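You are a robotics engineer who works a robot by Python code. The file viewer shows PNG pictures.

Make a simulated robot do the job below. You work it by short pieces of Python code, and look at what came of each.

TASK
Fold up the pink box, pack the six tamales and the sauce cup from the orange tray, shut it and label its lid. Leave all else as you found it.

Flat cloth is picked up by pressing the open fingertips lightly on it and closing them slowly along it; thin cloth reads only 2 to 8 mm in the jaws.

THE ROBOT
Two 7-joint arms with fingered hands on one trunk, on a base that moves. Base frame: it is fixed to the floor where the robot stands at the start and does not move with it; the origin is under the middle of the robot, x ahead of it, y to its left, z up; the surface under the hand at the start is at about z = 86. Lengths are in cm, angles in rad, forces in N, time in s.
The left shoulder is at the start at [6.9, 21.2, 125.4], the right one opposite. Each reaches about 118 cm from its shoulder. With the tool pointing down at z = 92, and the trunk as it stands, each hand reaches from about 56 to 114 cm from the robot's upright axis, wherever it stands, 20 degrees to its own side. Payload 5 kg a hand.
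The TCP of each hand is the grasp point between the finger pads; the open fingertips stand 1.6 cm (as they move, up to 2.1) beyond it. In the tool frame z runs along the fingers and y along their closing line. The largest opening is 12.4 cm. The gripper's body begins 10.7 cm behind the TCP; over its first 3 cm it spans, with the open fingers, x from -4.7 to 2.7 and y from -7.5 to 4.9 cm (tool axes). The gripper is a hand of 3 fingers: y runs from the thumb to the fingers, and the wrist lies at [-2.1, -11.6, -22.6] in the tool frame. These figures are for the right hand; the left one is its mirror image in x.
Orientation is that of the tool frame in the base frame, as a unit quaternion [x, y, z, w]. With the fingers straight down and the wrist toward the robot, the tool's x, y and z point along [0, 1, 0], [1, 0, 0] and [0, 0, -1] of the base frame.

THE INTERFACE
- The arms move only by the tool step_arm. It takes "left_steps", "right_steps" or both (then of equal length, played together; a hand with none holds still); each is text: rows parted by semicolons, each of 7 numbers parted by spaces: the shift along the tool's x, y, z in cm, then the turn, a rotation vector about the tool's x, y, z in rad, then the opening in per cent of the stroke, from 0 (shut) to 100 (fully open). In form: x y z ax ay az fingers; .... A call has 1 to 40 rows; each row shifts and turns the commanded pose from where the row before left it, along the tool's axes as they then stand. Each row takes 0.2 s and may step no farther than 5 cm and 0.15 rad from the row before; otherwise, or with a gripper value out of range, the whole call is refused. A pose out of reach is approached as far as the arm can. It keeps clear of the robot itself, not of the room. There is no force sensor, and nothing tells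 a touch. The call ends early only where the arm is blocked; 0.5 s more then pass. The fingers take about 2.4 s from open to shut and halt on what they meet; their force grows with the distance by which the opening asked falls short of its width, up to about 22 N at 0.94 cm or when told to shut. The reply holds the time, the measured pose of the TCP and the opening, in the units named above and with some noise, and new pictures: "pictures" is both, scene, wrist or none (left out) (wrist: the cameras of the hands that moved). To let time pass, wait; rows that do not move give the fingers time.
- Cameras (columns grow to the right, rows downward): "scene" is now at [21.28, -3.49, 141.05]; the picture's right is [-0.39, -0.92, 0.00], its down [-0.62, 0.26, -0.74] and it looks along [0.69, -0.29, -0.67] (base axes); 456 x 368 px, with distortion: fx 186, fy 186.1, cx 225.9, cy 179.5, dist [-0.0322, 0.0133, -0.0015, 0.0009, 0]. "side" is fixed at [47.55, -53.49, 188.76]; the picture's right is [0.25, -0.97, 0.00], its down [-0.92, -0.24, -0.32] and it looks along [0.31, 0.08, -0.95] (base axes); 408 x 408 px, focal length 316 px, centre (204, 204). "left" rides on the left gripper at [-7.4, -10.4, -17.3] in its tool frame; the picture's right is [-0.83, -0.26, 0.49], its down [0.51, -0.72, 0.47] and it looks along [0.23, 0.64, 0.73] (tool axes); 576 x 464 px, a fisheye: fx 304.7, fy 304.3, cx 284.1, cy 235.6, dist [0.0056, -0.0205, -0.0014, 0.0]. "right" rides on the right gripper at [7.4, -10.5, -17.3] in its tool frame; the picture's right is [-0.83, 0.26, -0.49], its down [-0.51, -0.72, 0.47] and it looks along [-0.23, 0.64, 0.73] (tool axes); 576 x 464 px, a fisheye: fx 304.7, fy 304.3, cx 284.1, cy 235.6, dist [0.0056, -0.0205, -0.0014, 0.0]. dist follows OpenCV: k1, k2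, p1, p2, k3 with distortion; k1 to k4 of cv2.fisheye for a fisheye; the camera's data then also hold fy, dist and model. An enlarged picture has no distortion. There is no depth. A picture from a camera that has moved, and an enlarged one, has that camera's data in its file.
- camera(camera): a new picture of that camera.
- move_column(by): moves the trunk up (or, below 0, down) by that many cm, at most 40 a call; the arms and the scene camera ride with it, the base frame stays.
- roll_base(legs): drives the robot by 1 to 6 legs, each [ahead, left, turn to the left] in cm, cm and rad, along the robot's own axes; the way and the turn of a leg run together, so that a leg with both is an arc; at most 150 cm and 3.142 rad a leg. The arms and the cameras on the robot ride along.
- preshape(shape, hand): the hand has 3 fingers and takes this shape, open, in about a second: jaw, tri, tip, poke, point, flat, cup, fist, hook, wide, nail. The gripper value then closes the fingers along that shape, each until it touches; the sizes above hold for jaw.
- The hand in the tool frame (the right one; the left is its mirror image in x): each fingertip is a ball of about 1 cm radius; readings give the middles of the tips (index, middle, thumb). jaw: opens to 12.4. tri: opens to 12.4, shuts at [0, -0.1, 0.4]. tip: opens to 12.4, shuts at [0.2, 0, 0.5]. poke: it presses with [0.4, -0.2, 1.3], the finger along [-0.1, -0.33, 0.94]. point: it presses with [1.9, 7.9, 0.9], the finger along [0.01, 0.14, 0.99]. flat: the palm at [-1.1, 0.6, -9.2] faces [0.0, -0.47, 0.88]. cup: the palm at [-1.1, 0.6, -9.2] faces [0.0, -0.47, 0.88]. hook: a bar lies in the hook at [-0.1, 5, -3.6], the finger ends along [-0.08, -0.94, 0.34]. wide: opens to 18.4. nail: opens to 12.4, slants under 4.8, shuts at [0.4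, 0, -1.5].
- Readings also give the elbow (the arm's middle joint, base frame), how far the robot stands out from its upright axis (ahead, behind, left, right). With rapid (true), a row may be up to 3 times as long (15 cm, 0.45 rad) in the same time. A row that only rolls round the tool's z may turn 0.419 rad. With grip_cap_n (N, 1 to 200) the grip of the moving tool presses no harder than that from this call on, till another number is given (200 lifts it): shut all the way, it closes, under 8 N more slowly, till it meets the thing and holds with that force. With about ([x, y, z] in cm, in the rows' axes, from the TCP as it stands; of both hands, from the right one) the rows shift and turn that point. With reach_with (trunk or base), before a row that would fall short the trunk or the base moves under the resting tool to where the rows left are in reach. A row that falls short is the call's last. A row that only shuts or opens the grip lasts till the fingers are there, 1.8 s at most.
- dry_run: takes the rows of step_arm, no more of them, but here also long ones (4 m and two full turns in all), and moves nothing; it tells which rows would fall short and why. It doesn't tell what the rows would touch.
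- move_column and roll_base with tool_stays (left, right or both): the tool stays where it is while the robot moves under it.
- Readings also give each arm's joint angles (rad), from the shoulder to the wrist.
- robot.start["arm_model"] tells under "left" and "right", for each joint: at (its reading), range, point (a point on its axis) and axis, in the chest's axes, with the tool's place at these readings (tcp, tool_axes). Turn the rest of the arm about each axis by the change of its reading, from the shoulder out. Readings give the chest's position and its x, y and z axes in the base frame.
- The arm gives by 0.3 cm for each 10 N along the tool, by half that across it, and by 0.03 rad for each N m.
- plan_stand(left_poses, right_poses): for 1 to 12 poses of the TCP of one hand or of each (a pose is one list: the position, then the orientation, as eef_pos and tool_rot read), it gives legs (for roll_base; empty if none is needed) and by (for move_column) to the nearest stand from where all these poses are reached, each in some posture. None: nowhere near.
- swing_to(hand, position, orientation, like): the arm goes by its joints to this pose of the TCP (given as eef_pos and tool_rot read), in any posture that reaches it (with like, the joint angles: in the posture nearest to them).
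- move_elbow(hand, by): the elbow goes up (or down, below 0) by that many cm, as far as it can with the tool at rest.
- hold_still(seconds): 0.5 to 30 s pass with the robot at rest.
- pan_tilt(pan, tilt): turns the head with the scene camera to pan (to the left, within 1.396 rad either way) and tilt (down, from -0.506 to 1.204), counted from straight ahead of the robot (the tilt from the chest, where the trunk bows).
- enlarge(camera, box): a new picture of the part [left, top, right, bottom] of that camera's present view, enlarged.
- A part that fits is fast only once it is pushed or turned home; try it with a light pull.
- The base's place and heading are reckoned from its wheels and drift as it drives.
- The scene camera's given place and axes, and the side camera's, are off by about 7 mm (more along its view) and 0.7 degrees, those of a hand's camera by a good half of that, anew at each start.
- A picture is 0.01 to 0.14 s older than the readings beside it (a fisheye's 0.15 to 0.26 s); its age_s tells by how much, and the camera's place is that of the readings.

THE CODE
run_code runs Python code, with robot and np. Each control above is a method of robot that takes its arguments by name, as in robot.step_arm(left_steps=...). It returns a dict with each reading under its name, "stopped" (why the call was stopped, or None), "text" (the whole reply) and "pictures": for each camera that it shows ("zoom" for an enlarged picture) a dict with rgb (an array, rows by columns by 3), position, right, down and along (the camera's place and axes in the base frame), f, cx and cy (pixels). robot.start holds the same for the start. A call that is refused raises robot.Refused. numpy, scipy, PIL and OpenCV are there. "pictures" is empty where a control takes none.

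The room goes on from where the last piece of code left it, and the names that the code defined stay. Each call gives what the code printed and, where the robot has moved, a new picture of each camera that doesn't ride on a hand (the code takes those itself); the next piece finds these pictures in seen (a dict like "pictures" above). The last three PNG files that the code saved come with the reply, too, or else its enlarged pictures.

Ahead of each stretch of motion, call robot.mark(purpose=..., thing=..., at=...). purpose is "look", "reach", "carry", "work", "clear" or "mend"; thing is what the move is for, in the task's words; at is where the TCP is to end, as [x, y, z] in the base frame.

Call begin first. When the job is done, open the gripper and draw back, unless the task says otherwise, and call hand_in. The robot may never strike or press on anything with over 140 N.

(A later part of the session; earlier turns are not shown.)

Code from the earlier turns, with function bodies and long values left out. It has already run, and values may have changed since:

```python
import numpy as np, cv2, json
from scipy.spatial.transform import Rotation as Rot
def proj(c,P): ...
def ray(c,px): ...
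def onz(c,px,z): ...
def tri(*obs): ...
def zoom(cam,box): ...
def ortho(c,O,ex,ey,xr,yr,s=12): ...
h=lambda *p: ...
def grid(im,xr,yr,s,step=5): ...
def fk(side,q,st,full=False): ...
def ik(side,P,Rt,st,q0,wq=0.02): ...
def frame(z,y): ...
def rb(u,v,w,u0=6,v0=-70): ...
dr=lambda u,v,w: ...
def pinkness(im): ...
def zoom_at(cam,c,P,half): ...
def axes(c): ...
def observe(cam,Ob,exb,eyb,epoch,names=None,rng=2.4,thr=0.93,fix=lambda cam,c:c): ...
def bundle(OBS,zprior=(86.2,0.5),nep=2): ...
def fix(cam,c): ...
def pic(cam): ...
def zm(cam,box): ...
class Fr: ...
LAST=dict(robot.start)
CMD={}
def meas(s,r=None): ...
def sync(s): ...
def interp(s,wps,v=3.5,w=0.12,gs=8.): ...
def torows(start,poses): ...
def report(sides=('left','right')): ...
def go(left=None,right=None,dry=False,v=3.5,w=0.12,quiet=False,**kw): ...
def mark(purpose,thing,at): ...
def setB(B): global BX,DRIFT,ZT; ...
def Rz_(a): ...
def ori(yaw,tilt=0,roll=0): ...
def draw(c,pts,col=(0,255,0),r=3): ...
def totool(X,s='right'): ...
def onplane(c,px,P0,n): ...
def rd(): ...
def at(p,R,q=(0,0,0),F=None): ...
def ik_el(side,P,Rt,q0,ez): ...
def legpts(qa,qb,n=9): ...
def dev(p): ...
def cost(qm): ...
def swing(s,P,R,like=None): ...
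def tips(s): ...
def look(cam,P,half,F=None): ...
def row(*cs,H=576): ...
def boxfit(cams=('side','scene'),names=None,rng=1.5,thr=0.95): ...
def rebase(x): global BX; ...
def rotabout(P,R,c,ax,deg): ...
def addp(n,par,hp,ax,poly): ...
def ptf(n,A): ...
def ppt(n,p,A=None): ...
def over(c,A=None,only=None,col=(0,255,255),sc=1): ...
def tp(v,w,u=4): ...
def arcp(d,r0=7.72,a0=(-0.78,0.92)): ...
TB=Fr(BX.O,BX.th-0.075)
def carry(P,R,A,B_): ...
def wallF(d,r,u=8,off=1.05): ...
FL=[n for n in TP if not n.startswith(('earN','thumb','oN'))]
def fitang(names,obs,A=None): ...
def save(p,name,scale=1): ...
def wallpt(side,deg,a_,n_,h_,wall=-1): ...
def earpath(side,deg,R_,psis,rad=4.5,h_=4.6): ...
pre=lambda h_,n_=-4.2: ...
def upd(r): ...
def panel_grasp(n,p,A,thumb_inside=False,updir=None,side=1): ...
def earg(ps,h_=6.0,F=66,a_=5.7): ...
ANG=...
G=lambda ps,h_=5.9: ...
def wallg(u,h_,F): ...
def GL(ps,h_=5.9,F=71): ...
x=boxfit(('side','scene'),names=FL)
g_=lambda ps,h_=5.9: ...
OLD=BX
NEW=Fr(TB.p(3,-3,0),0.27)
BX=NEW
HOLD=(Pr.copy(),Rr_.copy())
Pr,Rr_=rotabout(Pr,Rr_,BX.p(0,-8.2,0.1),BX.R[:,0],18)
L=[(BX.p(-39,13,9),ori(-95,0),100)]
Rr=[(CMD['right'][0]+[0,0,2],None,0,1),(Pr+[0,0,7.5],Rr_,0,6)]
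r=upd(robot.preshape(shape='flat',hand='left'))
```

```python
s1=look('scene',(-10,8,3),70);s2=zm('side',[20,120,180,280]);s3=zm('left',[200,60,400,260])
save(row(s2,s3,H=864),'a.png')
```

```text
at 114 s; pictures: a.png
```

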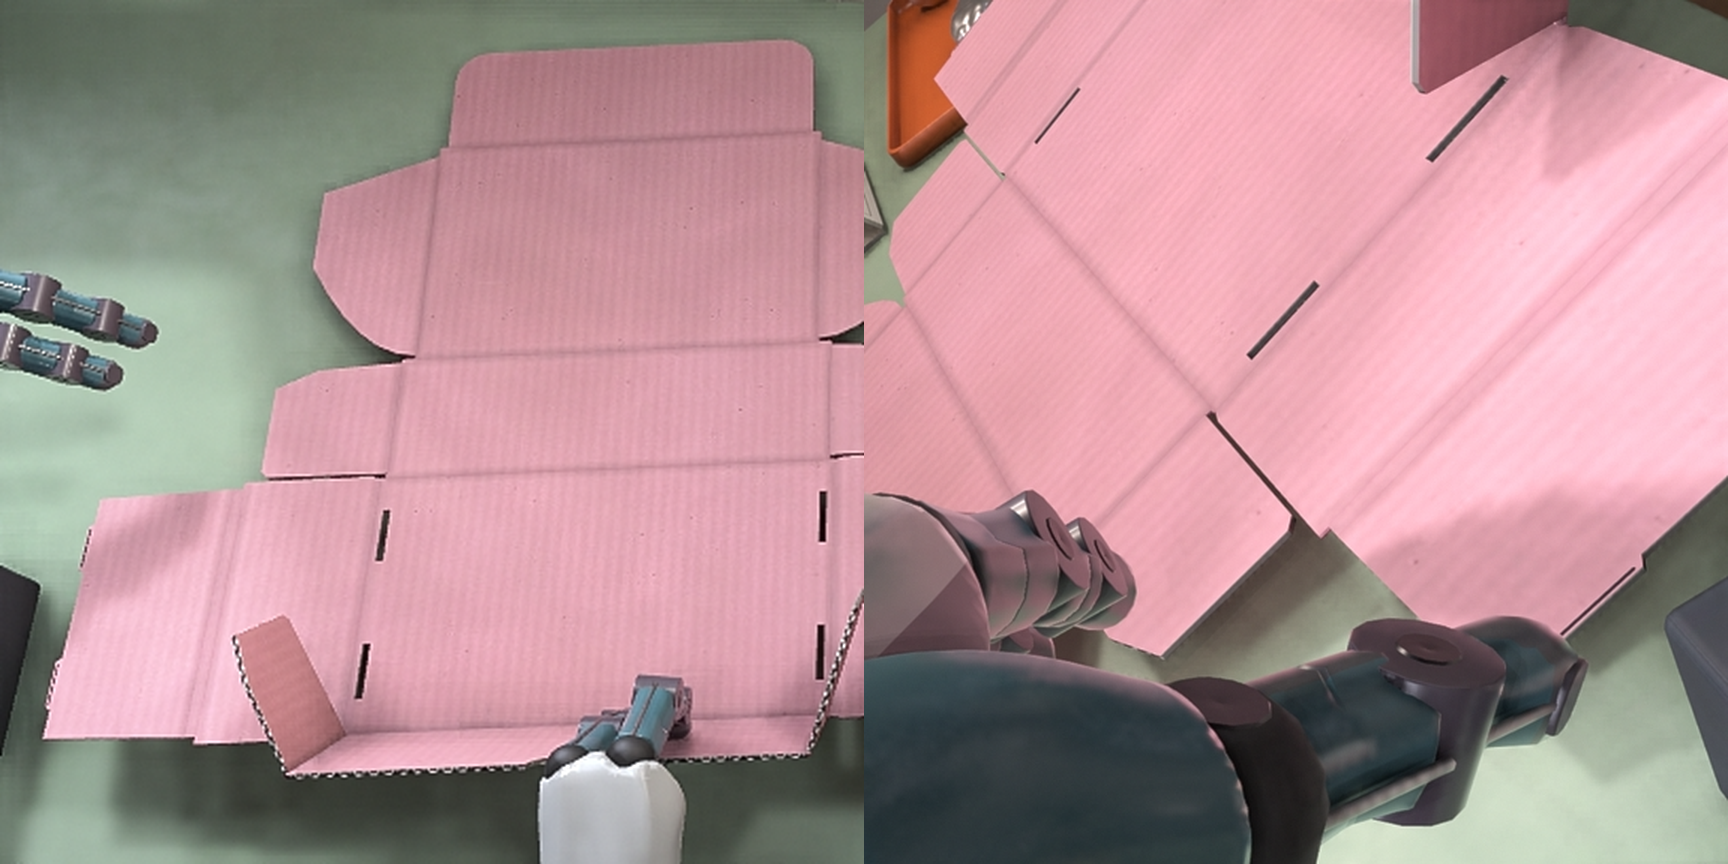

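```python
k2=408/864;k3=576/864
def T(name,*o):
    X,e=tri(*o);print(name,BX.inv(X),np.round(e,2));return BX.inv(X)
S1=lambda x,y:(s1,h(x,y));S2=lambda x,y:(s2,np.array([x,y])*k2);S3=lambda x,y:(s3,np.array([x-864,y])*k3)
T('ear 21.2,14.6',S1(333,346),S2(276,388),S3(1161,655))
T('ear 21.2,8.9',S1(326,386),S2(262,471),S3(1291,519))
T('slot far',S1(416,409),S2(383,535),S3(1283,320))
T('slot near',S1(407,480),S2(362,671),S3(1467,118))
T('slot far R',S1(733,372),S2(823,516),S3(1057,115))
T('flap 29',S1(366,252),S2(325,193));T('flap 23',S1(361,288),S2(314,267))
T('inner near',S1(151,547),S2(43,738));T('inner far',S1(207,408),S2(100,499))
T('tuck',S1(462,189),S2(478,54))
print(BX.inv(tips('left')))
```

```text
ear 21.2,14.6 [-21.64  12.41   2.38] [0.18 0.37 0.53]
ear 21.2,8.9 [-21.26   6.47   3.54] [0.23 0.46 0.66]
slot far [-13.2    2.41   4.32] [0.23 0.19 0.4 ]
slot near [-12.97  -6.07   5.98] [0.32 0.12 0.43]
slot far R [13.28  3.54  5.02] [0.06 0.19 0.19]
flap 29 [-20.59  26.97   1.29] [0.06 0.06]
flap 23 [-20.56  21.59   1.27] [0.06 0.06]
inner near [-30.51  -9.63   5.85] [0.07 0.07]
inner far [-30.76   5.21   3.59] [0.04 0.04]
tuck [-11.56  37.83   0.54] [0.03 0.03]
[[-27.51  10.38  11.73]
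 [-26.53  13.41  10.58]
 [-33.38   6.35  14.23]]
at 114 s; pictures: none, as the robot has not moved
```

```python
IX=np.array([-1.59,11.81,-2.97]);Rf=ori(-98,0)
Pr,Rr_=rotabout(*HOLD,BX.p(0,-8.2,0.1),BX.R[:,0],24)
L=[(at((-26,12.3,6),Rf,IX),Rf,100,2),(at((-24.5,12.3,2.5),Rf,IX),Rf,100,2)]
Rr=[(Pr+BX.d(0,1,10.5),Rr_,0,3)]
go(left=L+[(at((-11,12.5,2.5),Rf,IX),Rf,100)],right=Rr,dry=True)
mark('reach','pink box back wall',L[-1][0])
go(left=L,right=Rr)
s1=look('scene',(-20,10,3),40);s2=look('side',(-20,10,3),45)
save(row(s1,s2,H=700),'a.png');save(look('left',(-21,11,3),100),'b.png')
```

```text
8 rows: every row is in reach
left fingertips at the last pose, as now bent (base frame): [[75.2, -11.5, 88.5], [78.4, -11.8, 87.4], [70.0, -6.6, 90.9]]
right fingertips at the last pose, as now bent (base frame): [[58.0, -31.7, 99.8], [58.7, -33.9, 99.9], [56.9, -32.9, 98.8]]
left tcp [-36.16  15.36  -0.7 ] err [-0.18 -0.15 -0.23] rot [-0.002, 0.002, 0.006] w 0.01 elbow [-38.55 -23.09  32.84] q [ 1.29  0.45 -0.84  0.4   1.56 -1.57 -1.9 ]
right tcp [  4.3  -10.06  13.79] err [-0.28  0.08  0.11] rot [-0.008, -0.002, -0.004] w 0.02 elbow [ 50.41 -39.19  20.81] q [ 0.88  0.71 -1.43  2.31 -0.6  -1.53  1.47]
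at 116 s; pictures: scene, side, a.png, b.png
```

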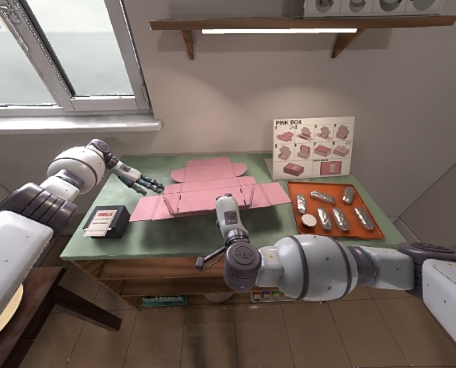

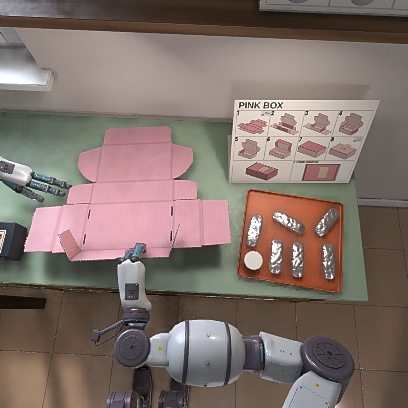

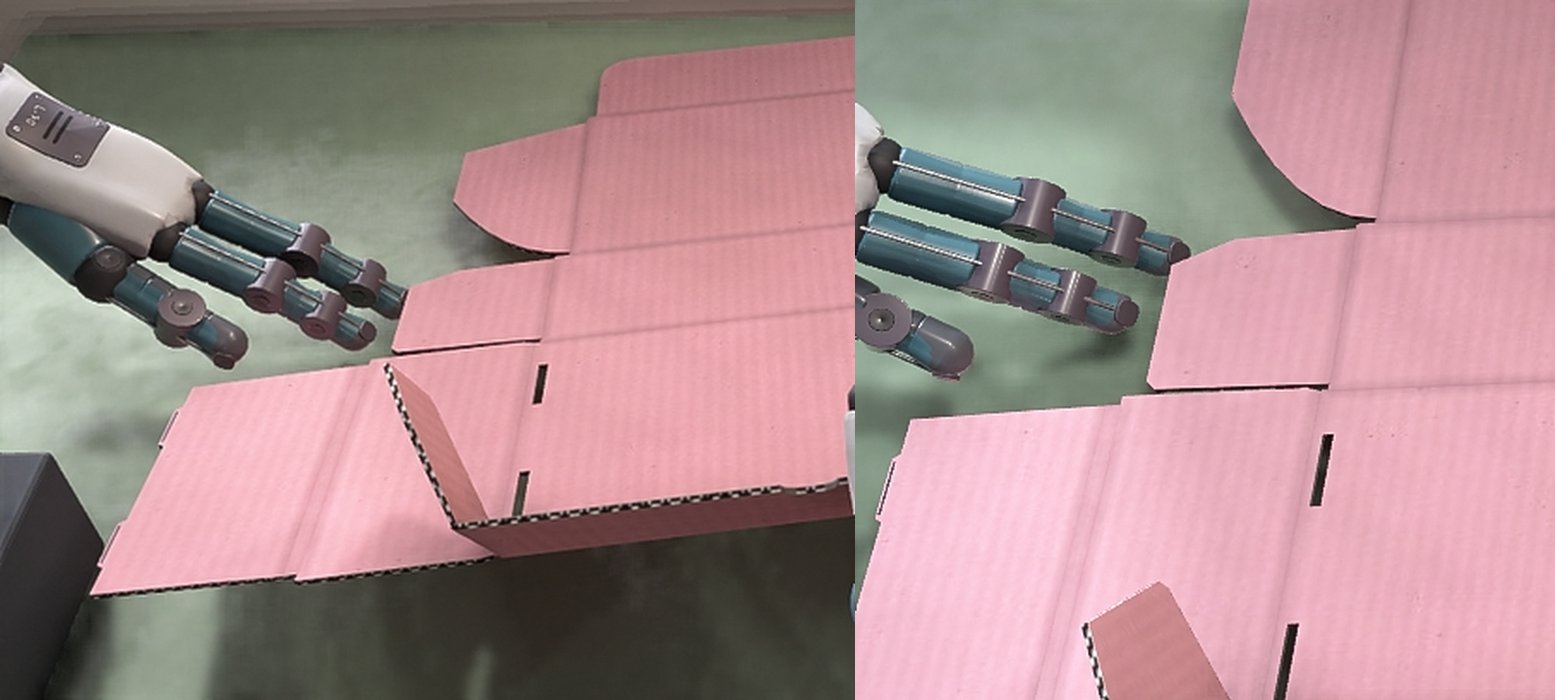

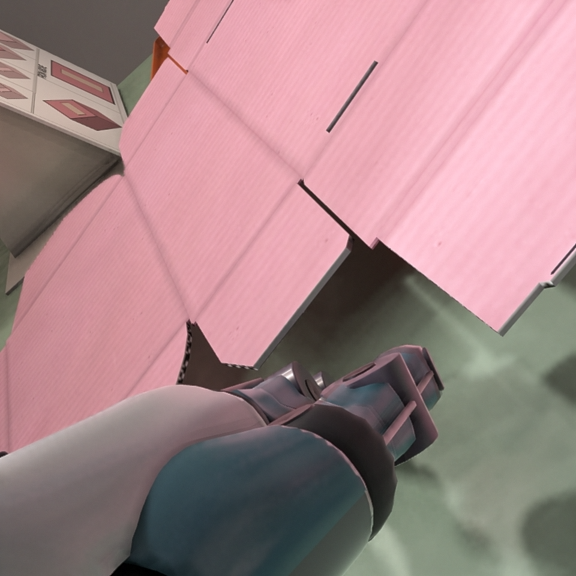

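```python
kk=373/700;k2=408/700
T('ear far',(s1,np.array([409,290])*kk),(s2,np.array([1172-856,266])*k2));T('ear near',(s1,np.array([392,348])*kk),(s2,np.array([1148-856,382])*k2))
L=[(at((-11,12.3,2.5),Rf,IX),Rf,100,5)]
mark('reach','pink box back wall',L[-1][0])
go(left=L)
OLD=BX;NEW=Fr(BX.p(0,-1.8,0),BX.th)
Pr,Rr_=carry(*HOLD,OLD,NEW)
mark('carry','pink box',Pr)
go(right=[(Pr+[0,0,0.25],Rr_,0,5)])
BX=NEW;ANG.update(B=25,lid=-20)
save(row(over(look('scene',(-5,6,3),60),sc=1.5),over(look('side',(-5,8,3),90),sc=1.5),H=750),'a.png');save(pic('left'),'b.png',1.3)
```

```text
ear far [-21.46  13.47   4.03] [0.01 0.01]
ear near [-21.16   7.71   5.51] [0.01 0.01]
left tcp [-22.59  15.32  -0.61] err [-0.11 -0.2  -0.14] rot [-0.004, 0.001, 0.006] w 0.01 elbow [-37.8  -24.26  28.55] q [ 1.21  0.43 -0.87  0.72  1.57 -1.48 -1.62]
right tcp [  4.36 -11.59   4.52] err [-0.21 -0.16  0.17] rot [-0.004, 0.004, 0.001] w 0.02 elbow [ 49.92 -38.48  20.7 ] q [ 0.88  0.7  -1.37  2.23 -0.14 -1.5   1.43]
at 119 s; pictures: scene, side, a.png, b.png
```

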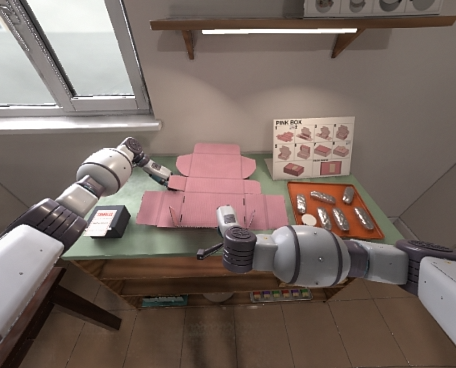

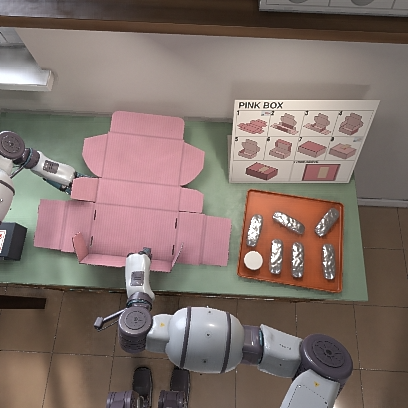

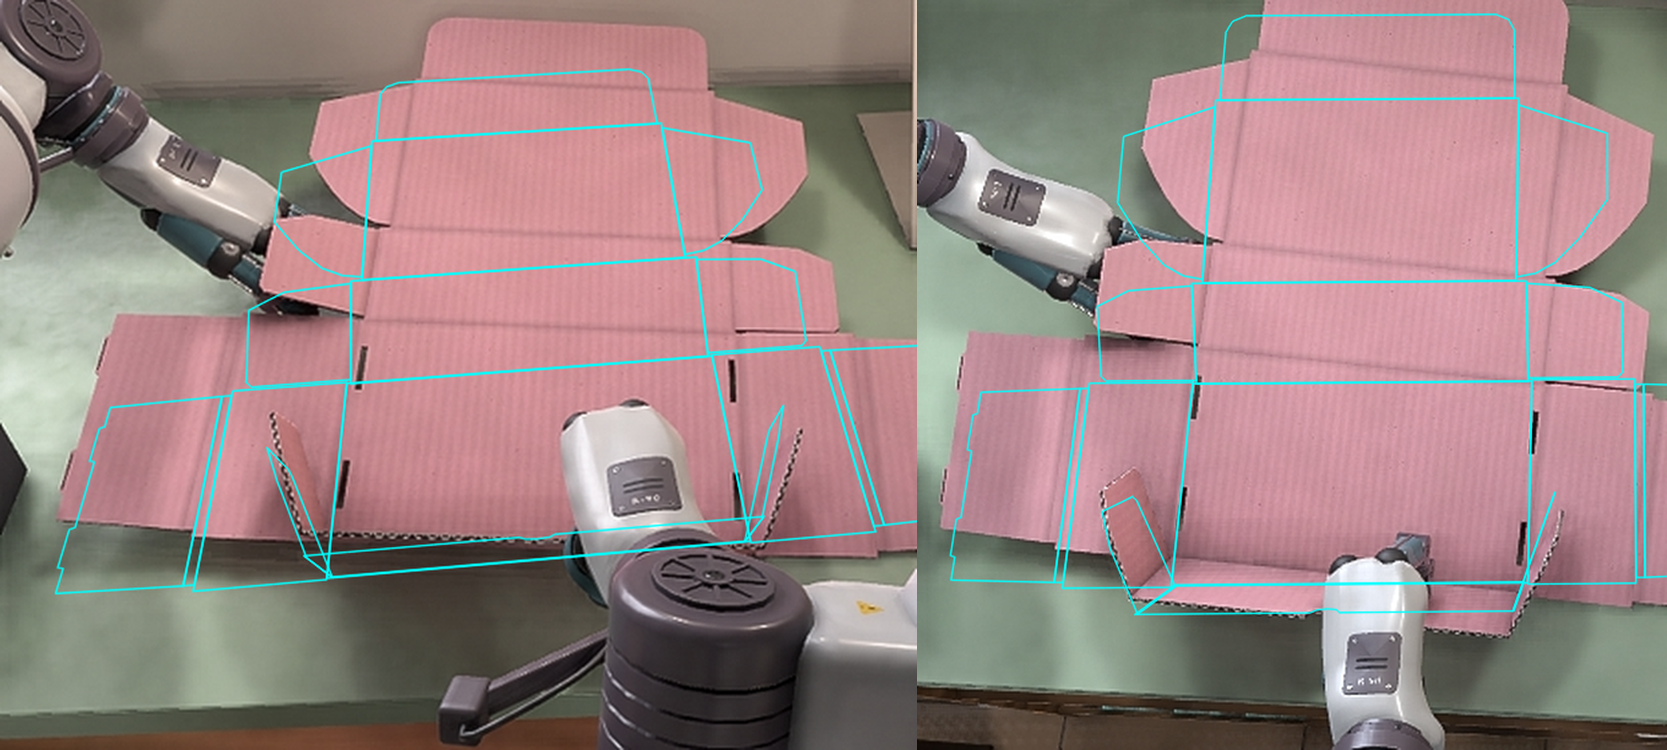

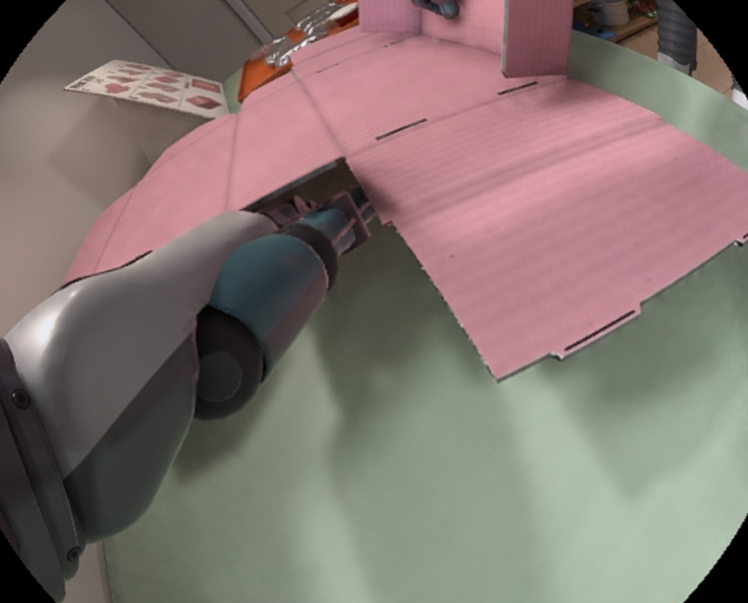

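```python
s1=look('scene',(-5,6,3),60);s2=look('side',(-5,8,3),90);kk=373/750;k2=408/750
P1=lambda x,y:(s1,np.array([x,y])*kk);P2=lambda x,y:(s2,np.array([x-917,y])*k2)
for n,p1,p2 in [('slot FL',(361,368),(1196,397)),('slot NL',(344,484),(1183,508)),('slot FR',(732,381),(1535,432)),('inner far L',(117,315),(969,333)),('inner near L',(60,521),(942,528)),('ear near',(262,291),(1096,325)),('ear far',(273,221),(1106,250)),('back corner',(362,316),(1196,345)),('flap29',(321,102),(1153,79)),('flapR29',(803,122),(1652,135)),('wall top L',(378,227),(1214,245))]:
    T(n,P1(*p1),P2(*p2))
print(BX.inv(tips('left')))
```

```text
slot FL [-11.92   5.8    4.43] [0. 0.]
slot NL [-12.8   -2.51   2.27] [0. 0.]
slot FR [14.35  3.16  3.01] [0.03 0.03]
inner far L [-29.05  10.34   6.91] [0.01 0.01]
inner near L [-30.72  -4.05   2.94] [0.07 0.07]
ear near [-18.68  10.41   8.26] [0.07 0.07]
ear far [-18.1   15.92   9.93] [0.08 0.08]
back corner [-11.89   9.62   5.76] [0.01 0.01]
flap29 [-16.02  30.59  10.05] [0.01 0.01]
flapR29 [23.82 26.2   8.28] [0.09 0.09]
wall top L [-10.86  17.4    7.35] [0.12 0.12]
[[-11.05  14.08   2.21]
 [ -9.47  17.     1.55]
 [-16.46  11.1    5.  ]]
at 119 s; pictures: 1450_zoom.png, 1452_zoom.png
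```

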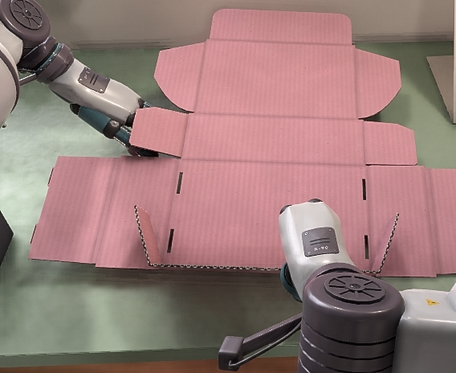

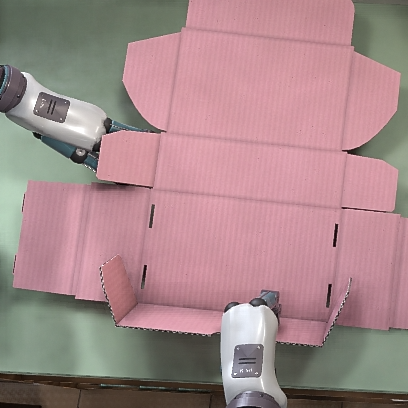

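```python
Pr,Rr_=rotabout(CMD['right'][0],CMD['right'][1],CMD['right'][0],[0,0,1],5)
L=[(at((-10,15.5,2.5),Rf,IX),Rf,100,4)]
go(left=L,right=[(Pr+BX.d(0,-0.5,0),Rr_,0,4)],dry=True)
mark('mend','pink box back wall',L[-1][0])
go(left=L,right=[(Pr+BX.d(0,-0.5,0),Rr_,0,4)])
s1=look('scene',(-5,6,3),60);s2=look('side',(-5,8,3),90)
save(row(over(s1,sc=1.5),over(s2,sc=1.5),H=750),'a.png')
```

```text
4 rows: every row is in reach
left fingertips at the last pose, as now bent (base frame): [[76.6, -12.2, 88.6], [79.9, -13.0, 87.9], [72.4, -7.8, 91.3]]
right fingertips at the last pose, as now bent (base frame): [[56.1, -31.9, 90.3], [56.6, -34.4, 90.3], [54.5, -33.0, 89.8]]
left tcp [-21.64  18.72  -0.68] err [-0.16 -0.   -0.21] rot [-0.002, 0.002, 0.004] w 11.88 elbow [-35.01 -20.89  29.87] q [ 1.24  0.37 -0.87  0.61  1.56 -1.48 -1.66]
right tcp [  4.41 -10.13   4.5 ] err [-0.16  0.    0.15] rot [0.0, 0.003, -0.012] w 0.02 elbow [ 51.04 -37.11  21.3 ] q [ 0.89  0.73 -1.38  2.25 -0.14 -1.42  1.4 ]
at 121 s; pictures: scene, side, a.png
```

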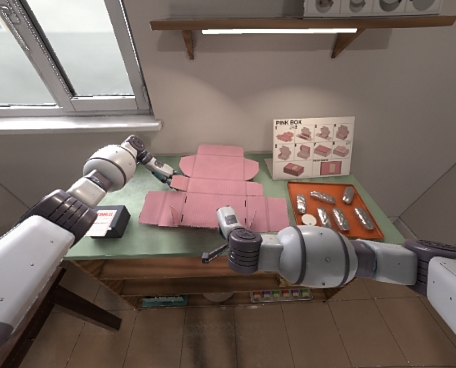

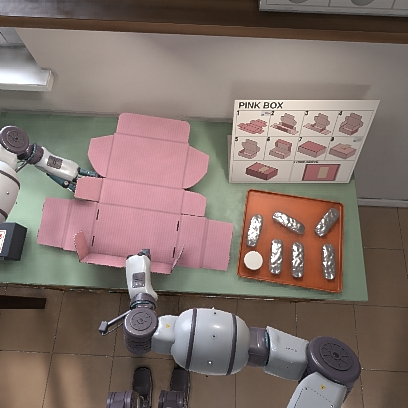

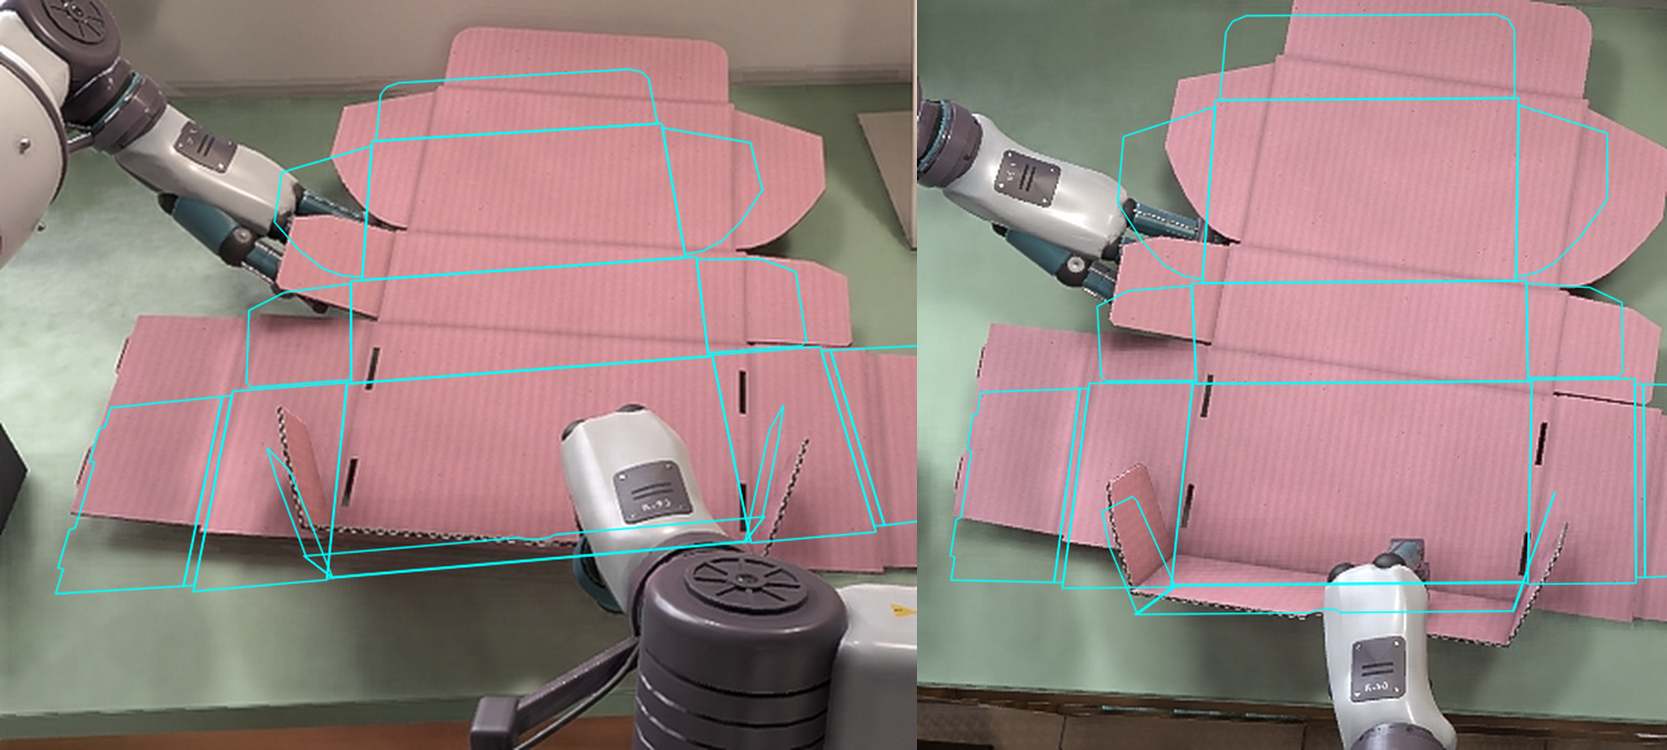

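```python
c0=CMD['right'][0].copy()
Pl=[rotabout(CMD['left'][0]+R_@IX,np.eye(3),c0,[0,0,1],d)[0]-R_@IX for d in (10.5,) for R_ in [CMD['left'][1]]][0]
mark('mend','pink box',Pl)
go(left=[(Pl,None,100,5)])
s1=look('scene',(-5,6,3),60);s2=look('side',(-5,8,3),90)
save(row(over(s1,sc=1.5),over(s2,sc=1.5),H=750),'a.png')
```

```text
left tcp [-26.17  15.62  -0.64] err [-0.27 -0.01 -0.17] rot [0.001, 0.004, 0.006] w 0.0 elbow [-40.85 -24.37  28.57] q [ 1.18  0.5  -0.88  0.79  1.6  -1.48 -1.62]
at 123 s; pictures: scene, side, a.png
```

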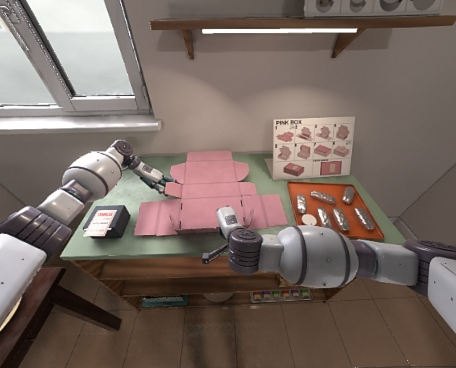

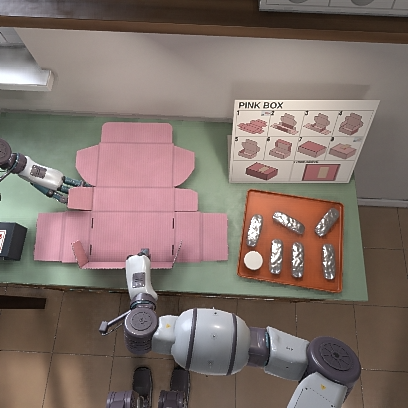

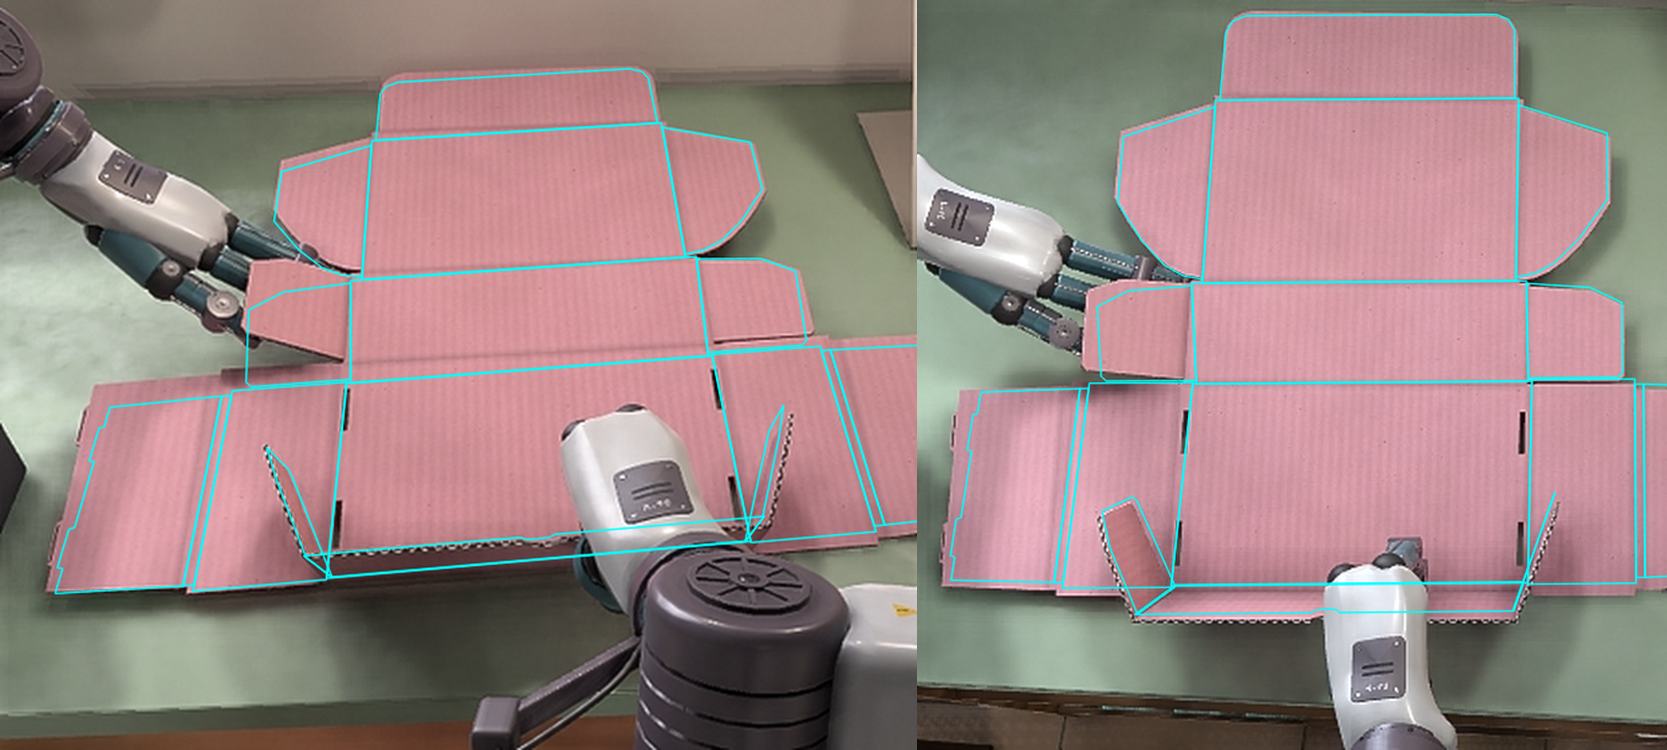

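```python
FR=np.array([-0.35,7.15,0.45]);Rh=ori(0,-1)
Rr=[(CMD['right'][0]+[0,0,0.5],None,40,3),(at((2,-4.3,3.6),Rh,FR),Rh,100,5),(at((2,-4.3,1.5),Rh,FR),Rh,100,2)]
mark('reach','pink box base',Rr[-1][0])
go(right=Rr)
L=[(at((-10.8,14,2.5),Rf,IX),Rf,100,3),(None,None,100,1)]
mark('reach','pink box back wall',L[-1][0])
go(left=L,right=[(None,None,100,2),(at((2,-4.3,0.55),Rh,FR),Rh,100,2)])
print(BX.inv(tips('right')),BX.inv(tips('left')))
BF=['inFR','slNR','slFR','slNL','slFL','inNL','inFL']
x=boxfit(('side','scene'),names=BF,rng=1.6,thr=0.9);rebase(x)
ANG.update(B=30,lid=-10,eBL=30,F=71)
s1=look('scene',(-5,6,3),60);s2=look('side',(-5,8,3),90)
save(row(over(s1,sc=1.5),over(s2,sc=1.5),H=750),'a.png')
```

```text
right tcp [  1.38 -11.45   2.17] err [-0.27 -0.01  0.1 ] rot [-0.004, 0.001, -0.001] w 7.03 elbow [ 46.57 -33.38  21.03] q [ 0.94  0.61 -1.3   2.14  0.27 -1.58  1.34]
Traceback (most recent call last):
  File "code70", line 6, in <module>
    mark('reach','pink box back wall',L[-1][0])
    ~~~~^^^^^^^^^^^^^^^^^^^^^^^^^^^^^^^^^^^^^^^
  File "code10", line 53, in mark
    def mark(purpose,thing,at): robot.mark(purpose=purpose,thing=thing,at=[round(float(x),1) for x in at])
                                                                                                      ^^
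TypeError: 'NoneType' object is not iterable
at 126 s; pictures: scene, side
```

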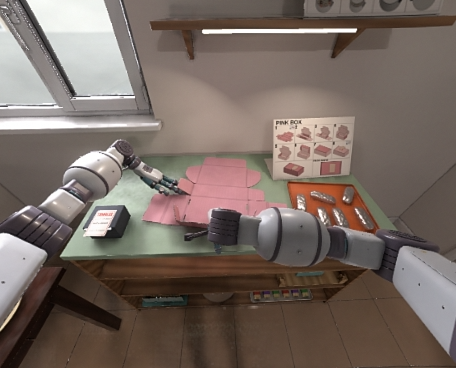

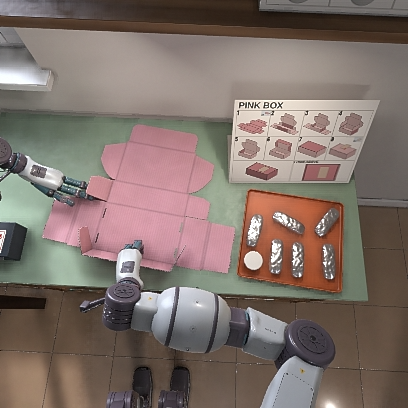

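```python
print(LAST['right_fingertips'],BX.inv(tips('right')),BX.inv(tips('left')))
s1=look('scene',(-5,6,3),60);s2=look('side',(0,4,3),105)
save(row(s1,s2,H=750),'a.png');save(row(pic('left'),pic('right'),H=700),'b.png')
```

```text
[[0.76, 4.99, 0.39], [-1.59, 4.51, 0.56], [-0.03, -4.85, 0.29]] [[  0.62  -6.47   1.68]
 [  2.97  -6.96   1.51]
 [  1.41 -16.31   1.98]] [[-14.54  12.57   2.27]
 [-12.86  15.4    1.86]
 [-19.85   9.68   5.34]]
at 126 s; pictures: a.png, b.png
```

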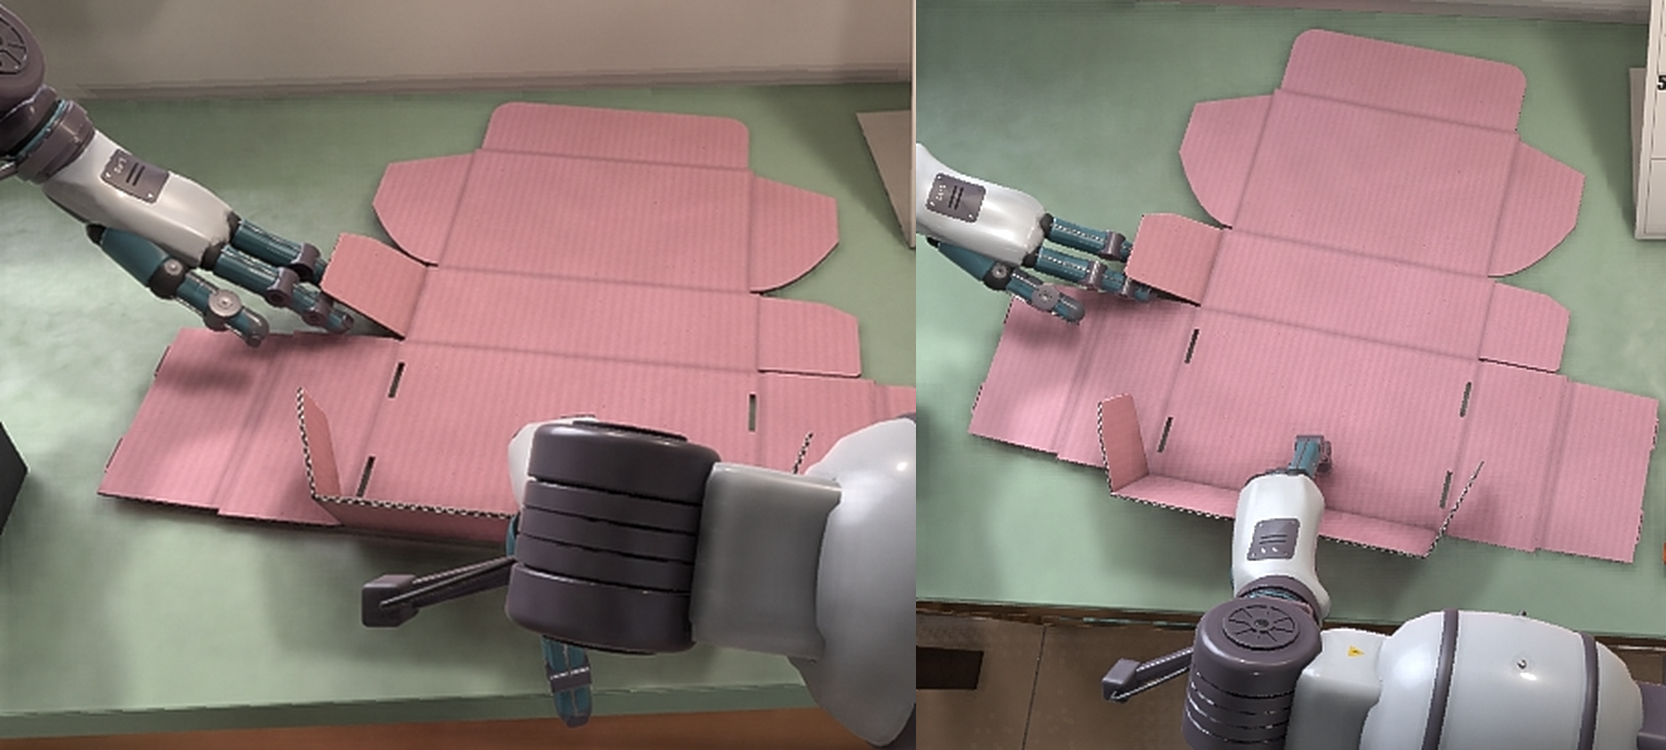

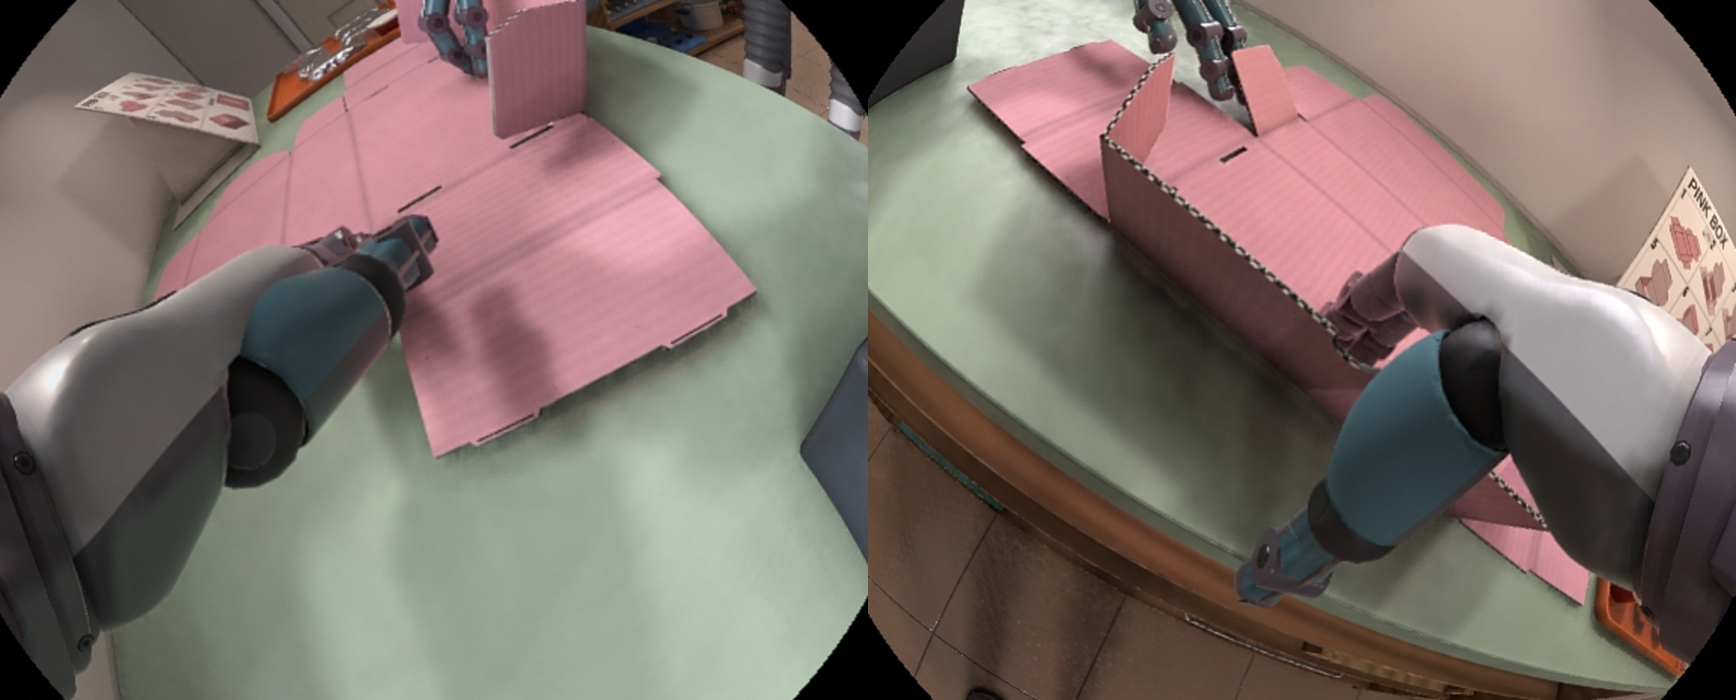

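```python
kk=373/750;k2=408/750
P1=lambda x,y:(s1,np.array([x,y])*kk);P2=lambda x,y:(s2,np.array([x-916,y])*k2)
pts={}
for n,p1,p2 in [('slot FL',(397,380),(1191,346)),('slot NL',(366,477),(1166,434)),('slot FR',(752,412),(1467,399)),('inner near L',(98,494),(969,433)),('ear far',(341,234),(1142,213)),('ear near',(319,284),(1125,276)),('wall top L',(432,265),(1224,228)),('back corner',(405,338),(1200,305))]:
    pts[n]=T(n,P1(*p1),P2(*p2))
d=pts['slot FR']-pts['slot FL'];a_=np.arctan2(d[1],d[0]);m=(pts['slot FR']+pts['slot FL'])/2
OLD=BX;BX=Fr(BX.p(m[0]+4.25*np.sin(a_),m[1]-4.25*np.cos(a_),0),BX.th+a_)
x=boxfit(('side','scene'),names=BF,rng=1.6,thr=0.9);rebase(x);print(TB.inv(BX.O),BX.th,BX.inv(tips('left')),BX.inv(tips('right')),BX.R.T@CMD['left'][1])
save(s1,'a.png')
```

```text
slot FL [-10.01   7.48   0.92] [0.05 0.05]
slot NL [-11.73  -0.84   0.57] [0.02 0.02]
slot FR [15.89  2.36  0.23] [0.08 0.08]
inner near L [-29.68  -0.67   0.88] [0. 0.]
ear far [-14.33  19.19   5.36] [0.06 0.06]
ear near [-15.06  12.6    6.31] [0.13 0.13]
wall top L [-7.73 19.35  1.22] [0.1 0.1]
back corner [-9.53 11.54  1.04] [0. 0.]
Traceback (most recent call last):
  File "code72", line 8, in <module>
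    x=boxfit(('side','scene'),names=BF,rng=1.6,thr=0.9);rebase(x);print(TB.inv(BX.O),BX.th,BX.inv(tips('left')),BX.inv(tips('right')),BX.R.T@CMD['left'][1])
                                    ^^
NameError: name 'BF' is not defined
at 126 s; pictures: none, as the robot has not moved
```

```python
BF=['inFR','slNR','slFR','slNL','slFL','inNL','inFL']
print(TB.inv(BX.O),BX.th,BX.inv(tips('left')),BX.inv(CMD['right'][0]+CMD['right'][1]@FR),BX.R.T@CMD['left'][1])
ANG.update(B=3,lid=-3,eBL=45,F=70)
save(row(over(s1,sc=1.5),over(s2,sc=1.5),H=750),'a.png')
```

```text
[ 5.17 -3.93  0.  ] 0.0747899299042604 [[-18.63   8.36   2.27]
 [-17.53  11.46   1.86]
 [-23.28   4.5    5.34]] [ 0.87 -4.98  1.5 ] [[-0.06  1.    0.  ]
 [ 1.    0.06  0.  ]
 [ 0.    0.   -1.  ]]
at 126 s; pictures: a.png
```

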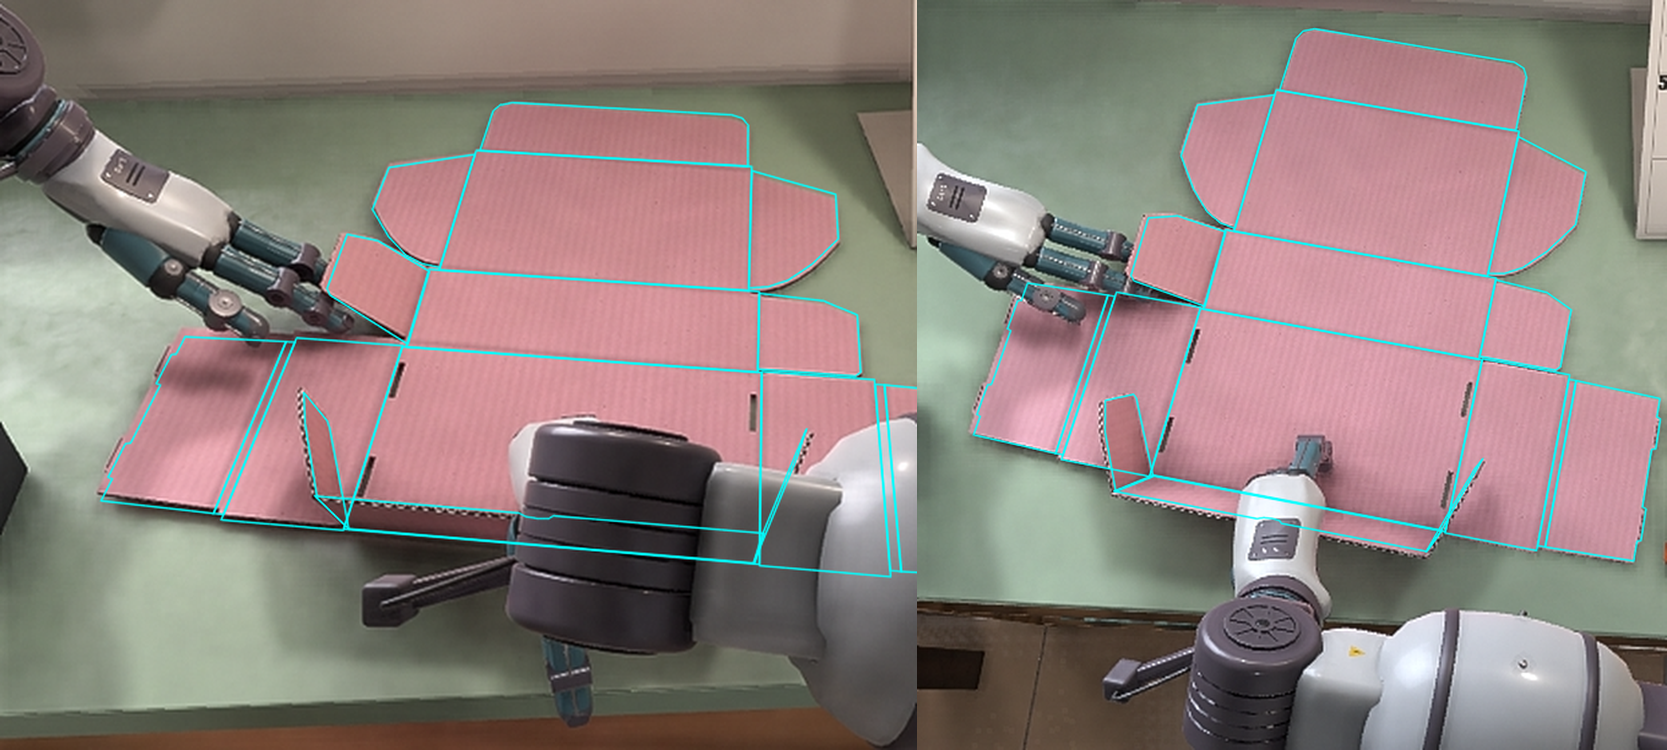

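```python
def flatL(yaw,roll,tilt=0):
    return BX.R@Rot.from_rotvec([np.radians(roll),0,0]).as_matrix()@BX.R.T@ori(yaw,tilt)
Rf=flatL(-92,15)
print(BX.inv(at((0,0,0),Rf,IX)+np.array(LAST['left_fingertips'])@Rf.T))
L=[(None,None,100,2),(at((-18,11.8,1.9),Rf,IX),Rf,100,3),(at((-16.1,11.9,1.65),Rf,IX),Rf,100,2),(at((-15.1,12.3,1.65),Rf,IX),Rf,100,1)]
L2=[(at((-13.8,13.3,1.65),Rf,IX),Rf,100,1),(at((-10.3,14,1.8),Rf,IX),Rf,100,2)]
Rr=[(CMD['right'][0]-[0,0,0.95],None,100,2)]
go(left=L+L2,right=Rr,dry=True)
mark('mend','pink box back wall',L[-1][0])
go(left=L,right=Rr)
print(BX.inv(tips('right')),BX.inv(tips('left')))
s1=look('scene',(-12,10,3),32);s2=look('side',(-12,10,3),45)
save(row(over(s1,sc=1.5),over(s2,sc=1.5),H=750),'a.png')
```

```text
[[-0.06  0.07 -0.15]
 [ 1.35  3.06  0.24]
 [-5.07 -4.    1.91]]
11 rows: every row is in reach
left fingertips at the last pose, as now bent (base frame): [[78.9, -16.4, 87.8], [82.1, -17.6, 88.0], [74.6, -11.8, 89.7]]
right fingertips at the last pose, as now bent (base frame): [[60.1, -27.9, 86.7], [61.6, -29.9, 86.8], [46.7, -32.4, 87.3]]
left tcp [-27.19  14.9   -0.79] err [-0.34 -0.1  -0.09] rot [-0.004, 0.011, 0.006] w 11.92 elbow [-35.34 -32.25  27.58] q [ 1.16  0.45 -0.84  0.81  1.55 -1.32 -1.8 ]
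right tcp [  1.66 -12.07   1.62] err [-0.25 -0.02  0.5 ] rot [0.024, 0.005, -0.002] w 12.29 elbow [ 50.1  -25.47  20.55] q [ 0.93  0.61 -1.31  2.14  0.24 -1.57  1.35]
[[ -0.58  -5.29   1.28]
 [  1.81  -4.8    1.28]
 [  3.03 -19.09   1.35]] [[-15.47  12.21   1.48]
 [-14.21  15.51   1.38]
 [-20.42   8.26   3.42]]
at 128 s; pictures: scene, side, a.png
```

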